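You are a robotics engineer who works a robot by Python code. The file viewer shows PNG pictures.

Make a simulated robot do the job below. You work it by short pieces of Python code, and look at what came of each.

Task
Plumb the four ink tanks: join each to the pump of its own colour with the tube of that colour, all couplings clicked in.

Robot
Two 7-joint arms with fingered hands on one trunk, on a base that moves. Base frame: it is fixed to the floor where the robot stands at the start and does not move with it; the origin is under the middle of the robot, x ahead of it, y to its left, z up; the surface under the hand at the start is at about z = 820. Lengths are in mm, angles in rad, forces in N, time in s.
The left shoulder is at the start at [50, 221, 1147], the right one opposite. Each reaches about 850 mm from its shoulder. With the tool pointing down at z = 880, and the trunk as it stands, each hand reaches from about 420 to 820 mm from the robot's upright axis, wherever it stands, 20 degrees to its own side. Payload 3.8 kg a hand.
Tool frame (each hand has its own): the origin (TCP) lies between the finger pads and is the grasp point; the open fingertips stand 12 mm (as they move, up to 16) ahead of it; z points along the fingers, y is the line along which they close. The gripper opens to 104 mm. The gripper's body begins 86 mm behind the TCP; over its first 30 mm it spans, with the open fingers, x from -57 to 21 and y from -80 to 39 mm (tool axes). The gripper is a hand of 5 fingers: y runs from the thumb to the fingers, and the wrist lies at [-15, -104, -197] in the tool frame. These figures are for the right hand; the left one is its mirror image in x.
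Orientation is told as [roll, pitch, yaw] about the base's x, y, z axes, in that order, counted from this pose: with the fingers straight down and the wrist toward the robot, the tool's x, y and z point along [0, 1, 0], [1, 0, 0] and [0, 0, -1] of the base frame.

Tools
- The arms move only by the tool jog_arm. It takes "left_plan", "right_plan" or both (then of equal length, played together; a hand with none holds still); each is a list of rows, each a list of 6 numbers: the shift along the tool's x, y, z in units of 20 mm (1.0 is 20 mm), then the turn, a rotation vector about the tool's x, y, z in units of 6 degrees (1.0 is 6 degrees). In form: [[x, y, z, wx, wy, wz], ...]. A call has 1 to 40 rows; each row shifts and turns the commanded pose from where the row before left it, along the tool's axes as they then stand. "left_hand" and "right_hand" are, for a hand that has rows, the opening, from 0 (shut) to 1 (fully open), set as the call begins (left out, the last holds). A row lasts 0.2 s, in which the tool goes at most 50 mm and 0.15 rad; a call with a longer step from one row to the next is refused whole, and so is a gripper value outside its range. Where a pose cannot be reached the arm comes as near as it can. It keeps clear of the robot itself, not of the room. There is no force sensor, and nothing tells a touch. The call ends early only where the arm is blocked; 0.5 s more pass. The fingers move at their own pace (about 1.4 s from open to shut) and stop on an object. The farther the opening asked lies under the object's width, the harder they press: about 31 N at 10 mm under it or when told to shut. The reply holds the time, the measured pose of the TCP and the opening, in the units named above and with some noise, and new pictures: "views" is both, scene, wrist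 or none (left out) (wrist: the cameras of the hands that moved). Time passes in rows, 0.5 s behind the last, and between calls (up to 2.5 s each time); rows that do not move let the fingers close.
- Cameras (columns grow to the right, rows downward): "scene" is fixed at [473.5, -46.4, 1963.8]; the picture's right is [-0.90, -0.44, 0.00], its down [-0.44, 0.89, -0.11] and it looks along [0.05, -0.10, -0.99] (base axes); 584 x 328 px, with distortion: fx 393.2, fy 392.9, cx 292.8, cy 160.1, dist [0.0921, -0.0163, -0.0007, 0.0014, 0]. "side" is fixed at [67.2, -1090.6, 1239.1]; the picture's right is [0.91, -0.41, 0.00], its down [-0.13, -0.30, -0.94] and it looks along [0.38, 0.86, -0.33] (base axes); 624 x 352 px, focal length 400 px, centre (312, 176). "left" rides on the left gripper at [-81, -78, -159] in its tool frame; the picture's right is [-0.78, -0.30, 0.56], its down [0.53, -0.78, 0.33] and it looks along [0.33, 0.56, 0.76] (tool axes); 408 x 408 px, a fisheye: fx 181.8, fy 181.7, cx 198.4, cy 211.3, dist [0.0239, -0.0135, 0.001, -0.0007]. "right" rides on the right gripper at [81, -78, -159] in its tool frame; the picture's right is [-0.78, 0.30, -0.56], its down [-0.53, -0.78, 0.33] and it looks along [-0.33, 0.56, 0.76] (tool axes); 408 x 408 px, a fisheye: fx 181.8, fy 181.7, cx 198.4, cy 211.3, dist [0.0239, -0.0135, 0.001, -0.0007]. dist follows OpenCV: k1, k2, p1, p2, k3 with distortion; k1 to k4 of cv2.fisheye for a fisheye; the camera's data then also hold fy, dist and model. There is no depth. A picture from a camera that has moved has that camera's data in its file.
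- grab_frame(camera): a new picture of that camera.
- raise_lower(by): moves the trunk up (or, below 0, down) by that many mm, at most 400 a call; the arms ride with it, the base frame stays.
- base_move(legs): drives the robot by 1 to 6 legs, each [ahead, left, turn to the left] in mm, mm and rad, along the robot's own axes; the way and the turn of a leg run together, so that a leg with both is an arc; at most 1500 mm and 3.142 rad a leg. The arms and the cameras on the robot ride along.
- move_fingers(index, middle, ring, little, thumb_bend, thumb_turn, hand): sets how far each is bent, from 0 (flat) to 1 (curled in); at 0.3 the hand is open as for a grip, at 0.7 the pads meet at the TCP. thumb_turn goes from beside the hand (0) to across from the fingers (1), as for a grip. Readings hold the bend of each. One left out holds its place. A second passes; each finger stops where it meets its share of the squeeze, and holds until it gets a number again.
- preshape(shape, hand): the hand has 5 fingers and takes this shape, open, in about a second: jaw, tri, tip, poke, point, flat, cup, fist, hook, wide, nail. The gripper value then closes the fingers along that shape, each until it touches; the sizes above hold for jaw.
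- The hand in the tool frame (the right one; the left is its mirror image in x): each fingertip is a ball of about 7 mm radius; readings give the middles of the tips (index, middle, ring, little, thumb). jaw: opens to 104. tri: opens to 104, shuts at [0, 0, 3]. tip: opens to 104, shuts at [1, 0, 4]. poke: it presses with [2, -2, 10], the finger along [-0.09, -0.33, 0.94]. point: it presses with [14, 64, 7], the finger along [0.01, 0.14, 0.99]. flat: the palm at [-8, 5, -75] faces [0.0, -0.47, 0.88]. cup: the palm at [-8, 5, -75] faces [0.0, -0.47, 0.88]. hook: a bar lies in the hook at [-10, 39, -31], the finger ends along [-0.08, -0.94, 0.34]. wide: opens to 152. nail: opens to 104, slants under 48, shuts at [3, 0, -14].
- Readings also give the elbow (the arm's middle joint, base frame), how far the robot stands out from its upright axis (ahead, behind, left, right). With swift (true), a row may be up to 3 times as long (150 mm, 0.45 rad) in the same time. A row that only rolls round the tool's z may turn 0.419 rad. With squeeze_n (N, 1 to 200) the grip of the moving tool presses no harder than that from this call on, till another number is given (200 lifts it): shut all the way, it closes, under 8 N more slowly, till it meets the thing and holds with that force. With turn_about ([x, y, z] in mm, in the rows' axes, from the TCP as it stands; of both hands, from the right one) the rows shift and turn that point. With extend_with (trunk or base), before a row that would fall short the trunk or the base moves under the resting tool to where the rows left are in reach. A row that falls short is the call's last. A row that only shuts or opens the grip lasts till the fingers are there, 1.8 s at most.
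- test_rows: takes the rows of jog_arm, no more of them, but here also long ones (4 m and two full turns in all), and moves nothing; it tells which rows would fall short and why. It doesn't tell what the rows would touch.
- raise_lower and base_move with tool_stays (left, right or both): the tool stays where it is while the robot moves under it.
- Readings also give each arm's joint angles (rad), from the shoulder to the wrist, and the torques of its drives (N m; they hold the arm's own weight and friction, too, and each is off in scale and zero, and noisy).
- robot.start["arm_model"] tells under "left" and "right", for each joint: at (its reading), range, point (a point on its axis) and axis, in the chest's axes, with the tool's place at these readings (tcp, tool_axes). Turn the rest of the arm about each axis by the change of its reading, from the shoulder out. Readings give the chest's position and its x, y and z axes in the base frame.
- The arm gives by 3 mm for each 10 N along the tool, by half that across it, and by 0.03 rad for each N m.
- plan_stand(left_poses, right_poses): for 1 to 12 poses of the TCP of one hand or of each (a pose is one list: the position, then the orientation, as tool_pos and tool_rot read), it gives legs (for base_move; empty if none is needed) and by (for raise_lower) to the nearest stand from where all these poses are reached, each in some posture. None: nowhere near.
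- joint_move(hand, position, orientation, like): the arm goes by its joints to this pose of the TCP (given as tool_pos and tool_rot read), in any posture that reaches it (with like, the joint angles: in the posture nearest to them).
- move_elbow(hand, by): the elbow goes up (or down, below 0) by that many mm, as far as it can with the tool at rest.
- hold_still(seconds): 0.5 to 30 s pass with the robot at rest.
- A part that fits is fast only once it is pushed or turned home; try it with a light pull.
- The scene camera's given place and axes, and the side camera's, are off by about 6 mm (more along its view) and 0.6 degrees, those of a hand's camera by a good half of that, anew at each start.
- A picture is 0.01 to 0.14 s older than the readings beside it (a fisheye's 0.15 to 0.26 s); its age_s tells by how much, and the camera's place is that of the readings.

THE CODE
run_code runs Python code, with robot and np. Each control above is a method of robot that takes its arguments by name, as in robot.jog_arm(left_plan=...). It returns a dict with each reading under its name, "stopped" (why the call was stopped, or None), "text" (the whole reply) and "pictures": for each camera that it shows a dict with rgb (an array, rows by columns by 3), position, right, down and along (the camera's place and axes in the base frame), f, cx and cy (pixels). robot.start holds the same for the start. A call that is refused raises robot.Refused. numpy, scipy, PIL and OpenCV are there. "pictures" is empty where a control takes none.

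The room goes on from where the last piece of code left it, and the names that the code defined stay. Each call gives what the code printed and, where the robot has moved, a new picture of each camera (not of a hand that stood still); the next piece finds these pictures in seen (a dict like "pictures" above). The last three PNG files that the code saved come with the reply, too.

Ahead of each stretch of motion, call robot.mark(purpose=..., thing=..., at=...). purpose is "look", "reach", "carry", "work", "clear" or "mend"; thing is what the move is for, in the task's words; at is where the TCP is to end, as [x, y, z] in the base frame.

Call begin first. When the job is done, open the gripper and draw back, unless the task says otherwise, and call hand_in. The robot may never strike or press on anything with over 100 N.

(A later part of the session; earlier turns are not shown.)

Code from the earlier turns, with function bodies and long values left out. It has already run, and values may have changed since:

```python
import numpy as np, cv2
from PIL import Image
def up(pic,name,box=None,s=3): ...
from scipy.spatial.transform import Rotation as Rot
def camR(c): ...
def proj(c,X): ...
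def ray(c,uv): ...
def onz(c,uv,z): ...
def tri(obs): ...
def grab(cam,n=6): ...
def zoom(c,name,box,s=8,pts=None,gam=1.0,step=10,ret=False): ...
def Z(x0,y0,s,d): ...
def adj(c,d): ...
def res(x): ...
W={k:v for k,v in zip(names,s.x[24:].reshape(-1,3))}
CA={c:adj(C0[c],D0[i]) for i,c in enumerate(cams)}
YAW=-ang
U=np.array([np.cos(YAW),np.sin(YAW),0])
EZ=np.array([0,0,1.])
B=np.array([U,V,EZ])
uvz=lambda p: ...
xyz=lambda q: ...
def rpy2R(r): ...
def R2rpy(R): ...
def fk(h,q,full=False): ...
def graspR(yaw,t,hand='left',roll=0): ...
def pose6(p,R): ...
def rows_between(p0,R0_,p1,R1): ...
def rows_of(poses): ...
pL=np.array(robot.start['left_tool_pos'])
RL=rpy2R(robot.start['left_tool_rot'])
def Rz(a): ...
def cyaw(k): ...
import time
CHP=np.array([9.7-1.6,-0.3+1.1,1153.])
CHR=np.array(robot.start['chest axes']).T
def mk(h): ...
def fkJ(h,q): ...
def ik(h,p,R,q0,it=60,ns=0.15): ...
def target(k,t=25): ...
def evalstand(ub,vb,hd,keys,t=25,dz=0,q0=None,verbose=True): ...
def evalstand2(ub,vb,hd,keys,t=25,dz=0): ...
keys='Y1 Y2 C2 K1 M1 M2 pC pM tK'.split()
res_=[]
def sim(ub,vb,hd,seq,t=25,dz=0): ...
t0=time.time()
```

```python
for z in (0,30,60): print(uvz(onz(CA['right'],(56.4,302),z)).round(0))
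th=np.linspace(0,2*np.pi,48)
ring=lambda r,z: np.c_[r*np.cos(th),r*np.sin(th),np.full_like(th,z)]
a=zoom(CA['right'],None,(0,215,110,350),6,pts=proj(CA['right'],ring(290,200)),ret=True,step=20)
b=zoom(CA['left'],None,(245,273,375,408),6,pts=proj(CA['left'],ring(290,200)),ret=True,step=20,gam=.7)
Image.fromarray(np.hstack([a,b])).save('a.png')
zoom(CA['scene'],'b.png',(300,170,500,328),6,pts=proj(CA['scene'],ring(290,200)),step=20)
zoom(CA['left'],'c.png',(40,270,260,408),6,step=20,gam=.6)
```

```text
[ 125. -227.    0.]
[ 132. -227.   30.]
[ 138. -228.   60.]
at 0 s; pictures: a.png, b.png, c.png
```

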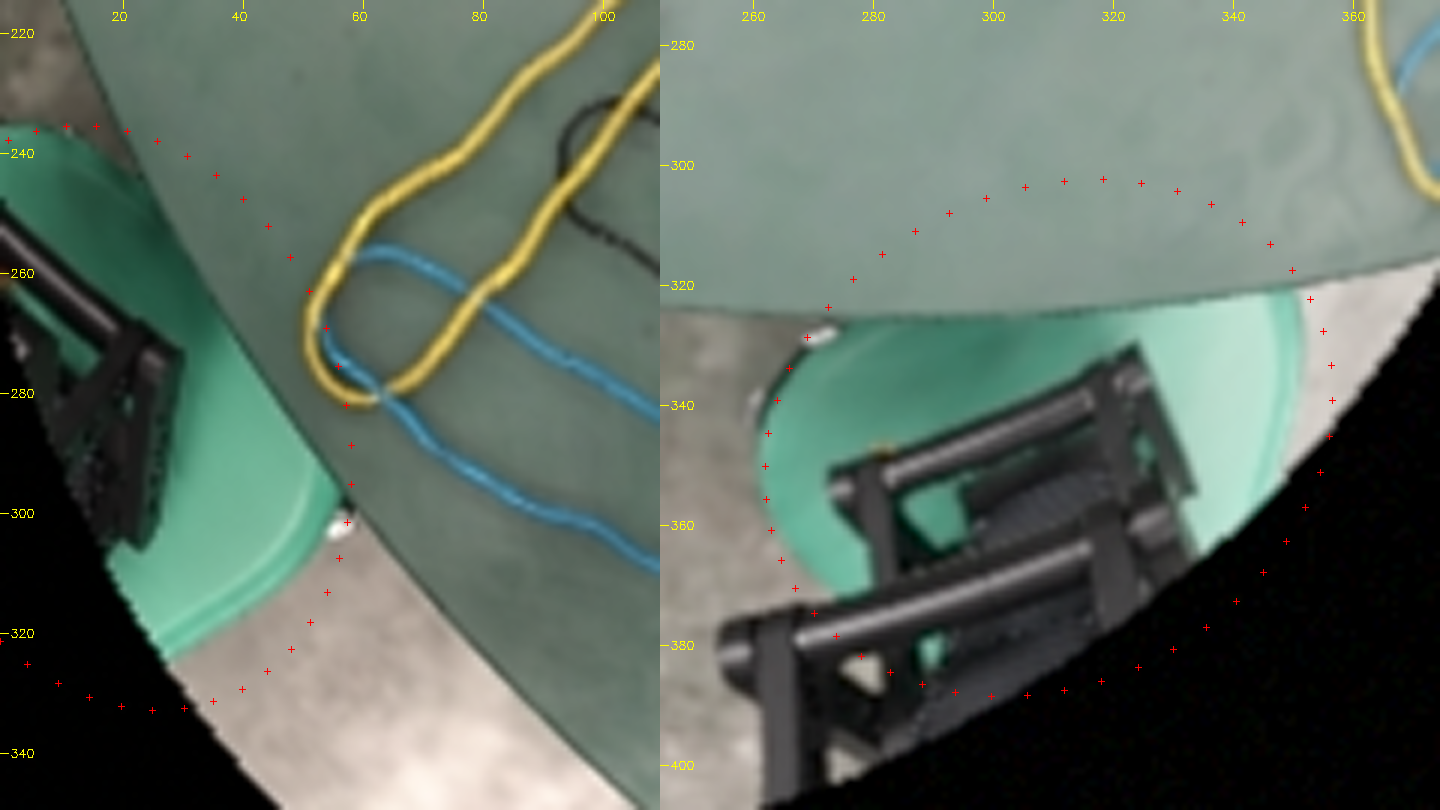

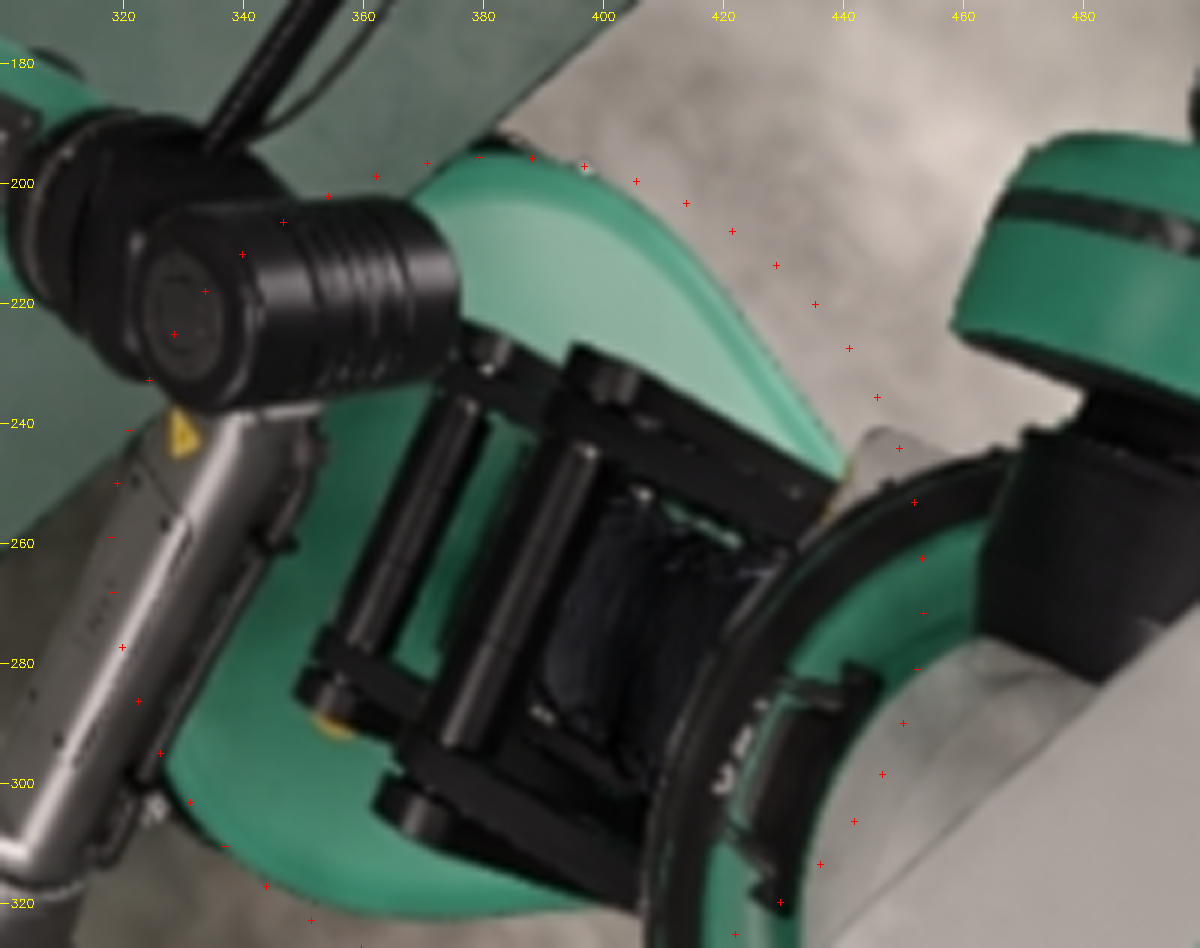

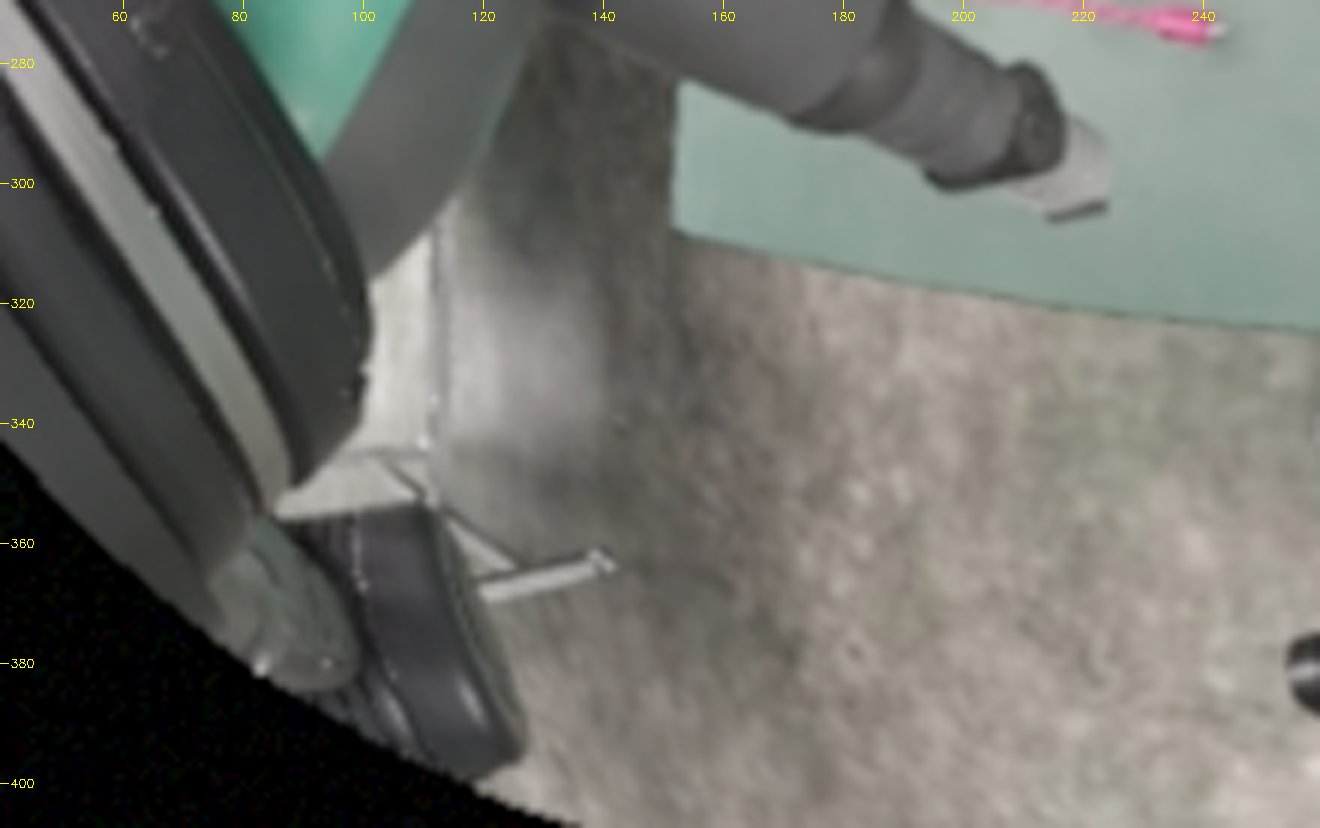

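```python
tgt=xyz([68,-295,0])-np.array([1.6,-1.1,0]); th=YAW+np.radians(4)
al=Rz(-th/2)@tgt/(np.sin(th/2)/(th/2)); print(al,th)
endL=xyz([68,-295,0])+Rz(th)@pL
robot.mark(purpose='reach',thing='yellow tube coupling',at=[float(x) for x in endL])
r=robot.base_move(legs=[[float(al[0]),float(al[1]),float(th)]]); print(r['text'])
r=robot.preshape(shape='tip',hand='left'); print(r['text'])
LAST=r
```

```text
[  -6.858 -303.405    0.   ] -0.3468912885174171
clock: 6.9
left_tool_pos: [380.6, -529.3, 1182.3]
left_tool_rot: [0.001, 0.0, -0.336]
left_finger_gap: 103.5
left_shape: jaw
left_bend: [0.3, 0.3, 0.3, 0.3, 0.3, 0.97]
left_fingertips: [[-5.5, 57.9, 3.1], [11.3, 59.5, 4.2], [26.9, 59.7, 0.1], [42.7, 57.5, -19.5], [-0.4, -59.6, 1.8]]
left_joint angles: [1.808, 0.014, -0.97, 1.477, 0.897, -2.011, 1.134]
left_joint torques: [14.25, 0.23, 4.89, -0.81, -0.65, 0.36, 0.22]
left_elbow: [332.1, -216.0, 1189.1]
right_tool_pos: [138.5, -854.6, 1218.8]
right_tool_rot: [0.001, 0.002, -0.335]
right_finger_gap: 103.7
right_shape: jaw
right_bend: [0.3, 0.3, 0.3, 0.3, 0.3, 0.97]
right_fingertips: [[5.9, 58.4, 2.6], [-10.3, 58.7, 3.5], [-28.2, 59.2, -0.3], [-42.8, 57.6, -18.9], [0.8, -59.1, 1.1]]
right_joint angles: [0.52, 1.484, 0.572, 1.803, 1.557, -1.887, 0.194]
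right_joint torques: [5.2, 12.29, 4.05, 0.04, -0.16, 0.89, 0.04]
right_elbow: [-153.7, -802.0, 1144.9]
trunk travel left (down, up): [-225.0, 231.0]
robot x, y, heading: [-57.1, -292.9, -0.338]
stands out: [567.0, 353.0, 329.0, 572.0]
chest position: [-47.3, -295.5, 1152.4]
chest axes: [[0.9349, -0.3258, -0.141], [0.3291, 0.9443, 0.0002], [0.1331, -0.0466, 0.99]]
stopped in leg 1: the robot was blocked (the scanner: something stands in the base's way); the commanded pose is now the measured one
clock: 7.8
left_tool_pos: [380.5, -529.3, 1182.3]
left_tool_rot: [0.001, 0.0, -0.334]
left_finger_gap: 97.8
left_shape: tip
left_bend: [0.31, 0.92, 0.93, 0.92, 0.3, 0.97]
left_fingertips: [[0.1, 57.7, 2.3], [9.1, -3.5, -46.4], [25.3, -6.0, -50.9], [36.7, -8.9, -54.7], [-0.4, -59.6, 1.8]]
left_joint angles: [1.808, 0.014, -0.97, 1.477, 0.897, -2.011, 1.134]
left_joint torques: [14.03, 0.26, 5.0, -1.25, -0.56, 0.33, 0.18]
left_elbow: [332.1, -216.0, 1189.1]
right_tool_pos: [138.4, -854.6, 1218.8]
right_tool_rot: [0.001, 0.002, -0.335]
right_finger_gap: 103.7
right_shape: jaw
right_bend: [0.3, 0.3, 0.3, 0.3, 0.3, 0.97]
right_fingertips: [[5.9, 58.4, 2.6], [-10.3, 58.7, 3.5], [-28.2, 59.2, -0.3], [-42.8, 57.6, -18.9], [0.8, -59.1, 1.1]]
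right_joint angles: [0.52, 1.484, 0.572, 1.803, 1.557, -1.887, 0.194]
right_joint torques: [5.15, 12.36, 4.07, 0.08, -0.16, 0.86, 0.06]
right_elbow: [-153.7, -802.0, 1144.9]
trunk travel left (down, up): [-225.0, 231.0]
robot x, y, heading: [-57.1, -292.9, -0.338]
stands out: [557.0, 353.0, 329.0, 572.0]
chest position: [-47.3, -295.5, 1152.4]
chest axes: [[0.9349, -0.3258, -0.141], [0.3291, 0.9443, 0.0002], [0.1331, -0.0466, 0.99]]
at 8 s; pictures: scene, right, left, side
```

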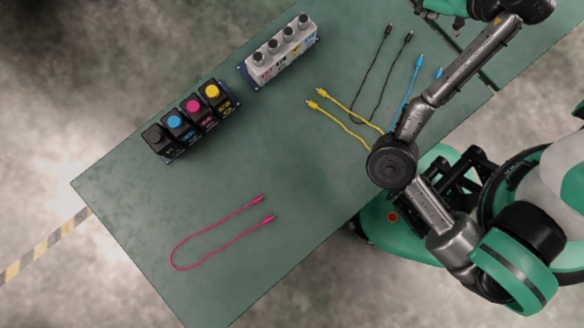

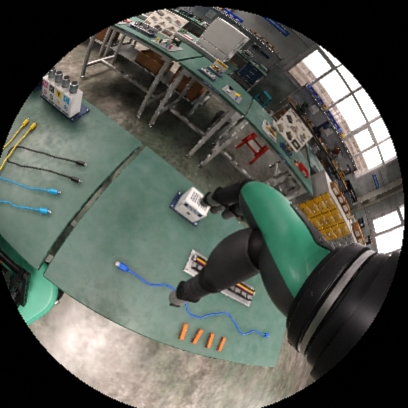

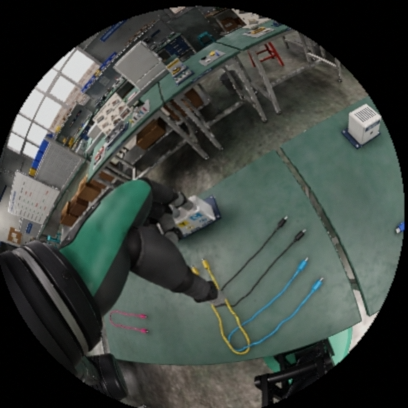

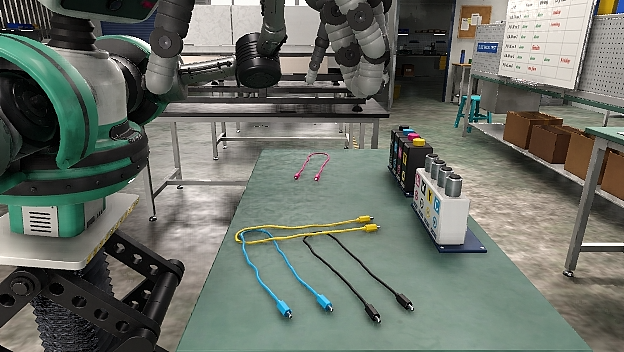

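```python
from scipy.spatial.transform import Slerp
from scipy.interpolate import CubicSpline, PchipInterpolator
TILT=35
CMD=[np.array(LAST['left_tool_pos']),rpy2R(LAST['left_tool_rot'])]
def meas(r=None):
    r=r or LAST; return np.array(r['left_tool_pos']),rpy2R(r['left_tool_rot'])
def plan(start,wps,vmax=40,wmax=0.13,acc=14,vend=None):
    """smooth path through the waypoints; steps in mm / rad per row"""
    P=np.array([start[0]]+[w[0] for w in wps]); Rs=Rot.from_matrix([start[1]]+[w[1] for w in wps])
    rv=np.array([(Rs[i]*Rs[0].inv()).as_rotvec() for i in range(len(P))])
    k=vmax/wmax
    d=np.maximum(np.linalg.norm(np.diff(P,axis=0),axis=1),k*np.linalg.norm(np.diff(rv,axis=0),axis=1))+1e-6
    s=np.r_[0,np.cumsum(d)]; ss=np.linspace(0,s[-1],600)
    Q=np.c_[uvz(P),rv]
    F=(PchipInterpolator(s,Q)(ss) if len(P)>2 else Q[0]+np.outer(ss/s[-1],Q[1]-Q[0]))
    dl=np.maximum(np.linalg.norm(np.diff(F[:,:3],axis=0),axis=1),k*np.linalg.norm(np.diff(F[:,3:],axis=0),axis=1))
    L=np.r_[0,np.cumsum(dl)]
    v=np.minimum(vmax,np.minimum(np.sqrt(2*acc*(L+.05)),np.sqrt(2*acc*(L[-1]-L+.05))))
    if vend: v=np.minimum(v,np.sqrt(vend[0]**2+2*acc*np.maximum(0,L[-1]-L-vend[1])))
    T=np.r_[0,np.cumsum(dl/(.5*(v[1:]+v[:-1])))]; n=max(1,int(np.ceil(T[-1])))
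    tt=np.linspace(0,T[-1],n+1); G=np.array([np.interp(tt,T+np.arange(len(T))*1e-12,F[:,j]) for j in range(6)]).T
    return [(xyz(g[:3]),(Rot.from_rotvec(g[3:])*Rs[0]).as_matrix()) for g in G]
def show(r):
    p,R=meas(r); er=np.degrees(B@Rot.from_matrix(R@CMD[1].T).as_rotvec())
    print('t',r['clock'],'stop',r['stopped'],'| uvz',uvz(p).round(1),'meas-cmd',uvz(p-CMD[0]).round(1),er.round(2),'gap',r['left_finger_gap'],'idx',r['left_fingertips'][0],'thb',r['left_fingertips'][4])
    print('   q',r['left_joint angles'],'tq',r['left_joint torques'],'elbow',uvz(r['left_elbow']).round(0),'chest',r['chest position'])
def go(wps,hand=None,sq=None,hold=0,pre=0,dry=False,**kw):
    global LAST,CMD
    ps=plan(CMD,wps,**kw) if wps else [tuple(CMD)]
    rows=[[0.]*6]*pre+rows_of(ps)+[[0.]*6]*hold
    if len(ps)>1:
        t=robot.test_rows(left_plan=rows[:40])['text'].split('\n')[0]
        if dry or not t.startswith('every'):
            print(len(rows),'rows:',t); return ps
    a={}
    if hand is not None: a['left_hand']=float(hand)
    if sq is not None: a['squeeze_n']=sq
    assert len(rows)<=40,len(rows)
    r=robot.jog_arm(left_plan=rows,**a); LAST=r
    CMD=[ps[-1][0].copy(),ps[-1][1].copy()]
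    if r['stopped']: print(r['text'])
    show(r); return r
VIEWS=[]
def view(tag,n=8):
    c=grab('left',n); c['tag']=tag; c['tool']=meas(); c['tips']=np.array(LAST['left_fingertips']); VIEWS.append(c); return c
PINCH=np.array([-0.5,0,4.])
def grasp_pose(c,yaw,t=None):
    R=graspR(yaw,TILT if t is None else t); return c-R@PINCH,R
view('start2')
p,R=grasp_pose(W['Y2c'],cyaw('Y2'))
a=np.array([np.cos(cyaw('Y2')),np.sin(cyaw('Y2')),0])
pre=p+75*EZ-15*a
ps=go([(pre,R)],dry=True)
print(uvz(CMD[0]),uvz(pre))
```

```text
17 rows: left hand would fall short: row 15, 16 (row 15: joint 6, 7 at its end (1 is at the shoulder); short by 6.0 mm and 0.035 rad; another posture of the arm reaches the last pose; with extend_with the robot looks for a place from which the rows are in reach)
[ 562.173 -330.    1182.3  ] [ 628.961 -140.244  906.888]
at 10 s; pictures: scene, side
```

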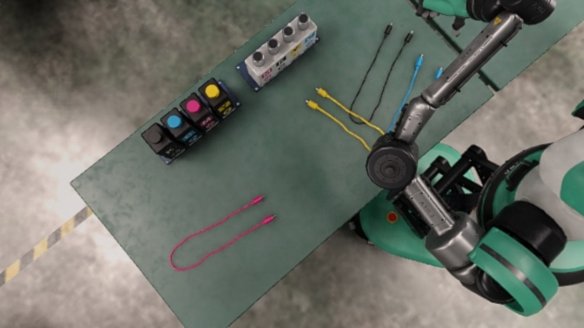

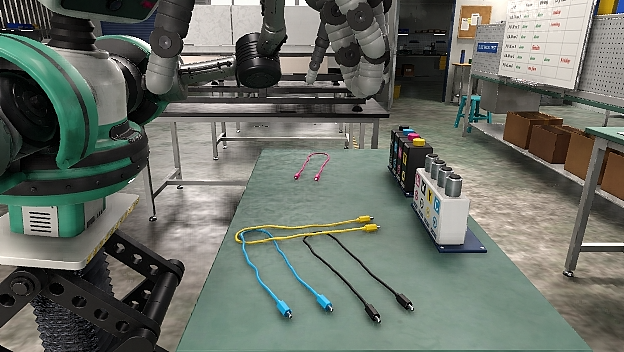

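```python
def chest(): 
    return np.array(LAST['chest position']),np.array(LAST['chest axes']).T
def family(p,R,q0=None,dz=0):
    cp,cR=chest(); cp=cp+dz*EZ; pc=cR.T@(p-cp); Rc=cR.T@R
    q,e,m,pts=ik('left',pc,Rc,q0 if q0 is not None else [.9,.5,-1.0,1.3,.2,-1.6,2.0]); out=[]
    for sg in (1,-1):
        qq=q.copy(); n0=None
        for i in range(14):
            P,Rt,J,pts=fkJ('left',qq); n=np.linalg.svd(J)[2][-1]
            if n0 is None: n=n*sg*np.sign(n[2])
            elif n@n0<0: n=-n
            n0=n; qq,e,m,pts=ik('left',pc,Rc,qq+0.2*n,it=6,ns=0)
            if e<1: out.append((sg*(i+1),qq.copy(),m.min(),m.argmin()+1,uvz(cR@pts[3]+cp)))
    out.sort(key=lambda x:x[0]); return out
for o in family(pre,R)[::2]: print(o[0],o[1].round(2),round(o[2],2),o[3],o[4].round(0))
for t in (25,30,35):
    for k in ('Y2','Y1'):
        for h in (0,60):
            pp,RR=grasp_pose(W[k+'c']+h*EZ,cyaw(k),t); f=family(pp,RR); b=max(f,key=lambda o:o[2]); print(t,k,h,b[1].round(2),round(b[2],2),b[4].round(0))
    for k in ('pC','pY','tY','tK'):
        pp,RR=grasp_pose(W[k]-14*U,YAW,t); f=family(pp,RR); b=max(f,key=lambda o:o[2]); print(t,k,b[1].round(2),round(b[2],2),b[4].round(0))
```

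```text
-14 [ 1.6   0.28 -1.68  1.51  0.83 -2.01  3.1 ] -0.1 7 [ 379.   11. 1110.]
-12 [ 1.42  0.28 -1.47  1.51  0.59 -2.11  2.97] -0.1 6 [ 370.   10. 1067.]
-10 [ 1.26  0.25 -1.27  1.51  0.33 -2.18  2.82] -0.17 6 [ 357.    1. 1028.]
-8 [ 1.11  0.19 -1.08  1.51  0.07 -2.2   2.65] -0.2 6 [342. -16. 993.]
-6 [ 0.98  0.1  -0.91  1.51 -0.2  -2.19  2.47] -0.19 6 [325. -40. 964.]
-4 [ 0.85 -0.01 -0.75  1.51 -0.48 -2.14  2.3 ] -0.14 6 [306. -71. 940.]
-2 [ 0.74 -0.15 -0.58  1.51 -0.74 -2.05  2.15] -0.05 6 [ 284. -109.  925.]
1 [ 0.61 -0.4  -0.34  1.51 -1.11 -1.85  1.99] 0.0 2 [ 252. -177.  924.]
25 Y2 0 [ 1.45  0.21 -1.62  1.25  0.79 -1.9   2.92] 0.08 [ 375.  -11. 1070.]
25 Y2 60 [ 1.64  0.23 -1.71  1.32  0.98 -1.93  2.95] 0.05 [ 383.   -3. 1121.]
25 Y1 0 [ 0.69 -0.17 -0.38  1.36 -0.75 -1.93  2.08] 0.08 [ 276. -112.  918.]
25 Y1 60 [ 1.55  0.37 -1.59  1.43  0.87 -2.    2.92] 0.01 [ 369.   36. 1101.]
25 pC [ 1.54 -0.2  -1.62  0.5   0.75 -1.54  2.42] 0.2 [ 380. -129. 1098.]
25 pY [ 1.55  0.02 -1.62  0.76  0.75 -1.57  2.45] 0.42 [ 387.  -65. 1098.]
25 tY [ 1.64  0.56 -1.79  0.97  0.87 -1.27  2.27] 0.73 [ 348.   86. 1122.]
Traceback (most recent call last):
  File "code15", line 22, in <module>
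    pp,RR=grasp_pose(W[k]-14*U,YAW,t); f=family(pp,RR); b=max(f,key=lambda o:o[2]); print(t,k,b[1].round(2),round(b[2],2),b[4].round(0))
                                                          ~~~^^^^^^^^^^^^^^^^^^^^^
ValueError: max() iterable argument is empty
at 10 s; pictures: none, as the robot has not moved
```

```python
for dz in (0,70):
  for t in (30,35):
    s=''
    for k,h in (('Y2',0),('Y2',50),('Y1',0),('Y1',50),('pC',0),('pY',0),('tY',0),('tC',0),('tK',0)):
        pp,RR=grasp_pose(W[k+'c']+h*EZ,cyaw(k),t) if k[0]=='Y' else grasp_pose(W[k]-14*U,YAW,t)
        f=family(pp,RR,dz=dz)
        if f: b=max(f,key=lambda o:o[2]); s+=f'{k}+{h}: {b[2]:.2f}(j{b[3]},q4={b[1][3]:.1f}) '
        else: s+=f'{k}: none '
    print(dz,t,s)
def dry(ps):
    s=robot.test_rows(left_plan=rows_of([tuple(CMD)]+ps))['text'].split('\n')[0]
    return 'ok' if s.startswith('every') else s[28:].replace('(1 is at the shoulder)','').replace('at its end','')[:150]
for t in (28,30,32,35):
    out=[]
    for k in ('Y2','Y1'):
        out.append(dry([grasp_pose(W[k+'c']+55*EZ,cyaw(k)-.15,t),grasp_pose(W[k+'c']+20*EZ,cyaw(k),t),grasp_pose(W[k+'c'],cyaw(k),t)]))
    out.append(dry([grasp_pose(W[k]-14*U,YAW,t) for k in ('pC','pY','tY','tK')]))
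    print(t,out)
```

```text
0 30 Y2+0: 0.10(j6,q4=1.3) Y2+50: 0.02(j6,q4=1.4) Y1+0: 0.12(j6,q4=1.4) Y1+50: 0.04(j6,q4=1.5) pC+0: 0.30(j2,q4=0.7) pY+0: 0.43(j6,q4=0.9) tY+0: 0.69(j6,q4=1.1) tC+0: 0.78(j4,q4=0.8) tK+0: 0.47(j4,q4=0.5) 
0 35 Y2+0: 0.14(j6,q4=1.3) Y2+50: 0.07(j6,q4=1.4) Y1+0: 0.16(j6,q4=1.4) Y1+50: 0.09(j6,q4=1.5) pC+0: 0.36(j2,q4=0.8) pY+0: 0.41(j6,q4=1.0) tY+0: 0.67(j6,q4=1.2) tC+0: 0.88(j4,q4=0.9) tK+0: 0.64(j4,q4=0.7) 
70 30 Y2+0: 0.22(j6,q4=1.1) Y2+50: 0.13(j6,q4=1.3) Y1+0: 0.24(j6,q4=1.3) Y1+50: 0.15(j6,q4=1.4) pC+0: 0.14(j2,q4=0.4) pY+0: 0.40(j2,q4=0.7) tY+0: 0.76(j7,q4=0.9) tC+0: 0.56(j4,q4=0.6) tK: none 
70 35 Y2+0: 0.25(j2,q4=1.2) Y2+50: 0.18(j6,q4=1.3) Y1+0: 0.28(j6,q4=1.3) Y1+50: 0.19(j6,q4=1.4) pC+0: 0.25(j2,q4=0.6) pY+0: 0.44(j2,q4=0.8) tY+0: 0.78(j6,q4=1.0) tC+0: 0.69(j4,q4=0.7) tK+0: 0.22(j4,q4=0.3) 
28 ['ok', 'ok', 'ok']
30 ['ok', 'ok', 'ok']
32 ['ok', 'ok', 'ok']
35 ['ok', 'ok', 'ok']
at 13 s; pictures: scene, side
```

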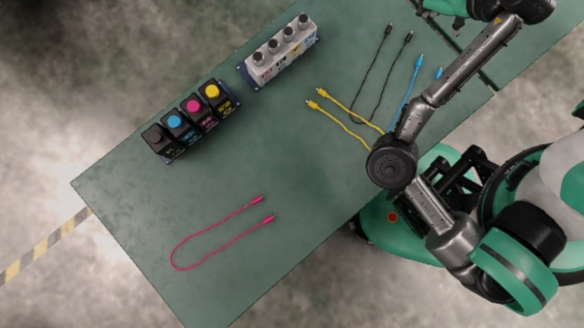

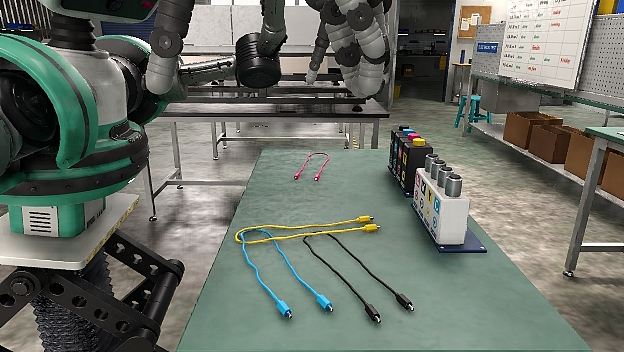

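```python
hov=grasp_pose(W['Y2c']+55*EZ,cyaw('Y2')-.15)
robot.mark(purpose='reach',thing='yellow tube coupling',at=[float(x) for x in grasp_pose(W['Y2c'],cyaw('Y2'))[0]])
r=go([hov],hand=0.36)
c=view('hovY2'); up(c,'a.png',s=3)
sd=grab('side',3); zoom(sd,'b.png',(290,130,470,260),8)
print(r['left_fingertips'])
```

```text
t 16.7 stop None | uvz [ 643.5 -136.4  886.5] meas-cmd [ 0.1 -0.5 -0.4] [-0.06 -0.01 -0.17] gap 34.9 idx [0.2, 24.7, 4.8] thb [0.0, -26.9, 2.3]
   q [1.569, 0.347, -1.695, 1.564, 0.728, -1.897, 2.995] tq [14.55, -1.02, 5.17, -1.22, -0.73, -0.43, 0.13] elbow [ 374.   29. 1100.] chest [-46.1, -295.6, 1150.7]
[[0.2, 24.7, 4.8], [9.2, -3.8, -46.5], [24.9, -6.7, -55.9], [36.8, -7.8, -62.1], [0.0, -26.9, 2.3]]
at 17 s; pictures: scene, left, side, a.png, b.png
```

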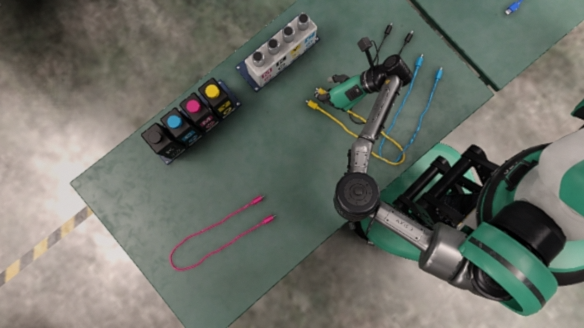

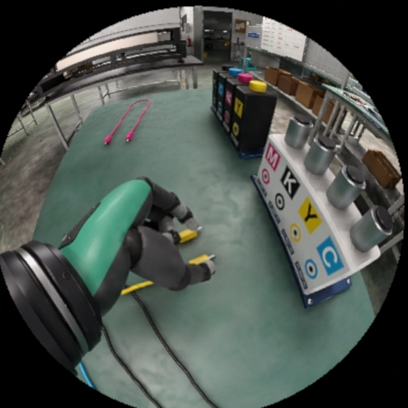

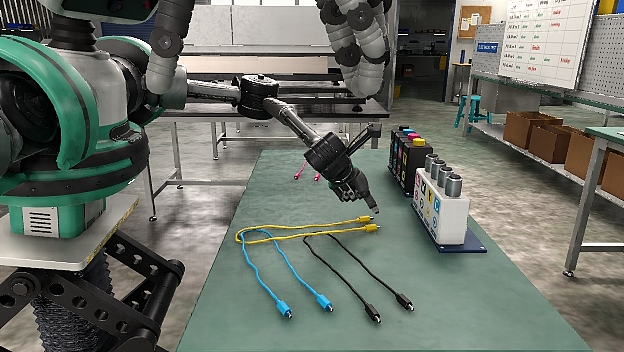

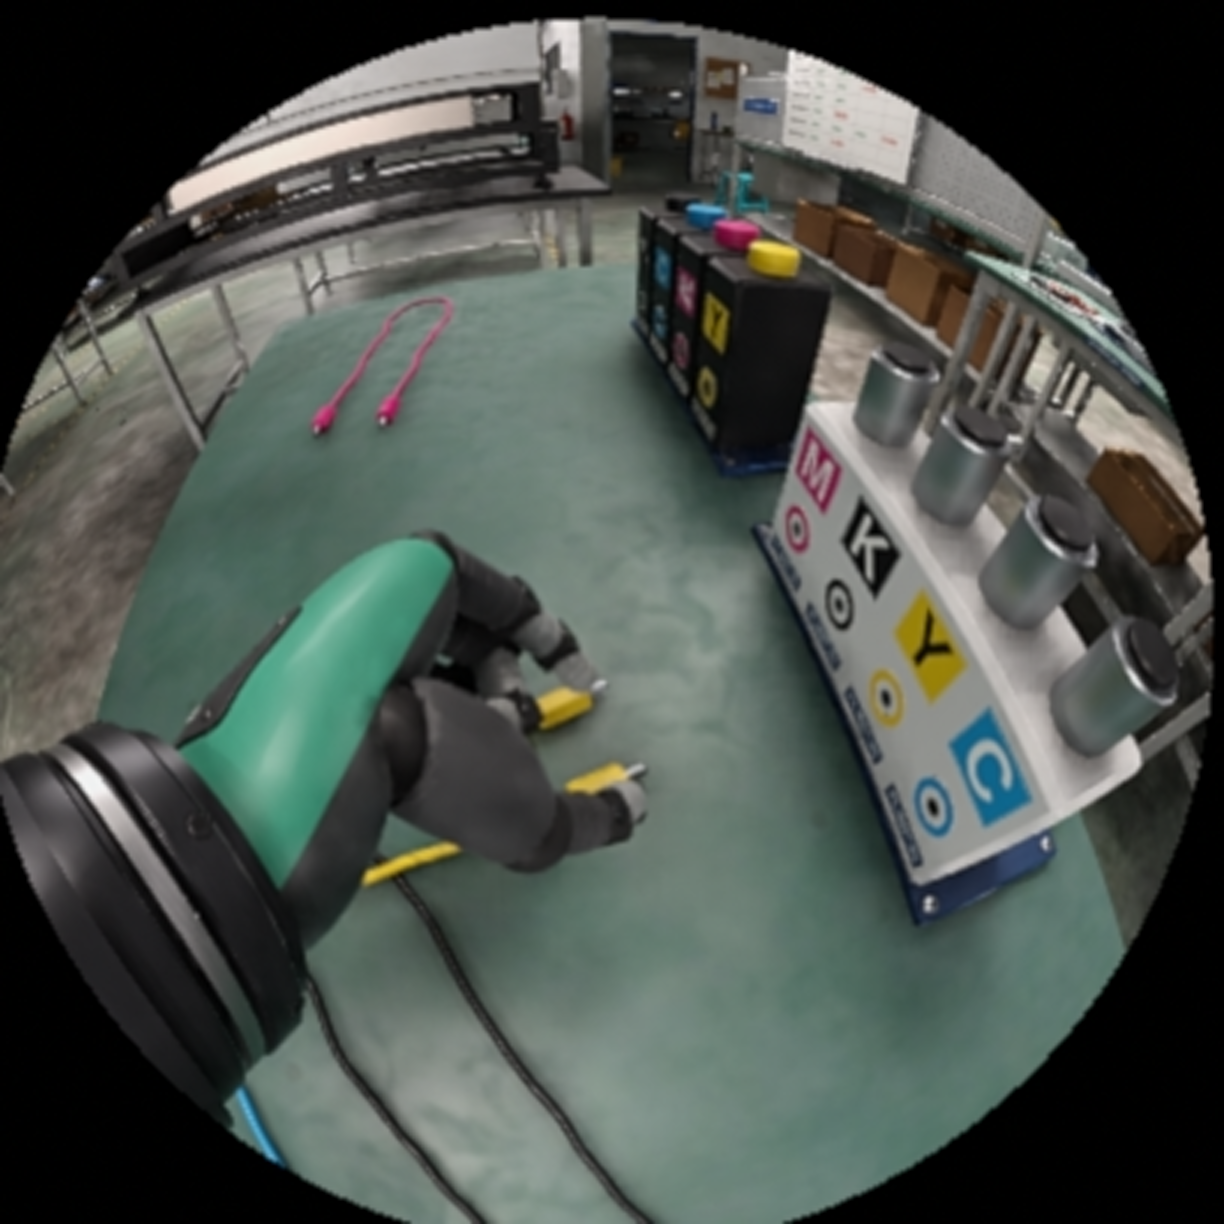

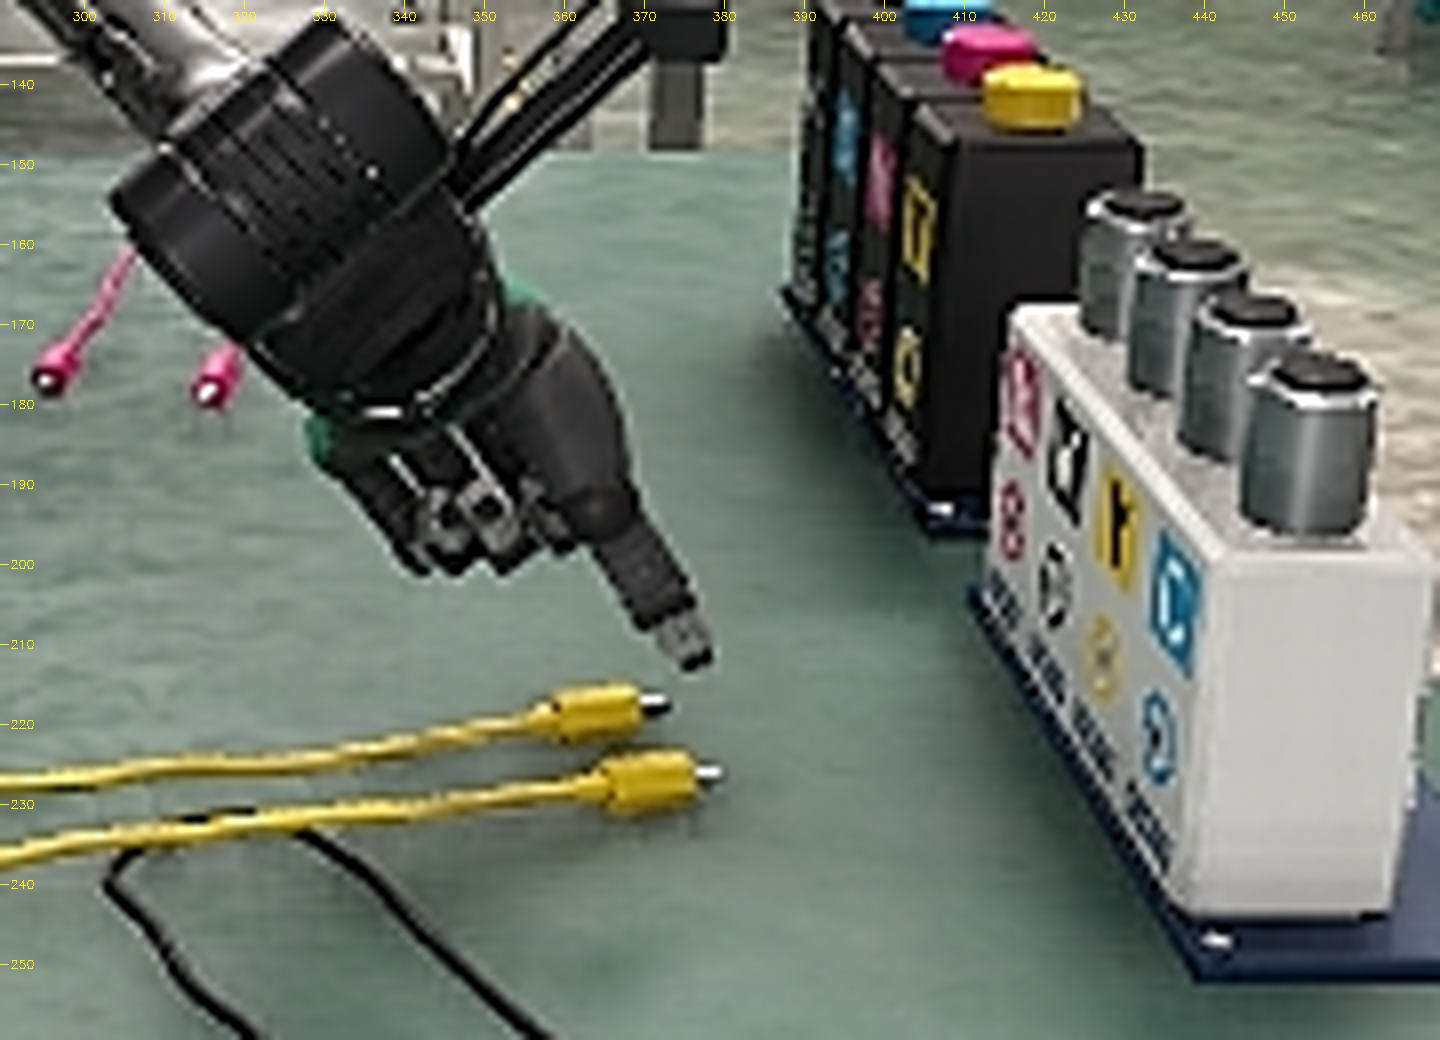

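```python
c=VIEWS[-1]; ca=adj(c,np.zeros(6))
zoom(c,'a.png',(165,215,230,280),16,pts=proj(c,[W[k] for k in ('Y1t','Y1c','Y2t','Y2c')]),step=5)
zoom(c,'b.png',(245,110,395,315),7,pts=proj(c,[W[k] for k in 'pC pY pK pM moC moY moK moM pRF pRB'.split()]))
zoom(c,'c.png',(95,60,280,165),8,pts=proj(c,[W[k] for k in 'tY tM tC tK capY capM capC capK tRF M1t M2t M1c M2c'.split()]))
```

```text
at 17 s; pictures: a.png, b.png, c.png
```

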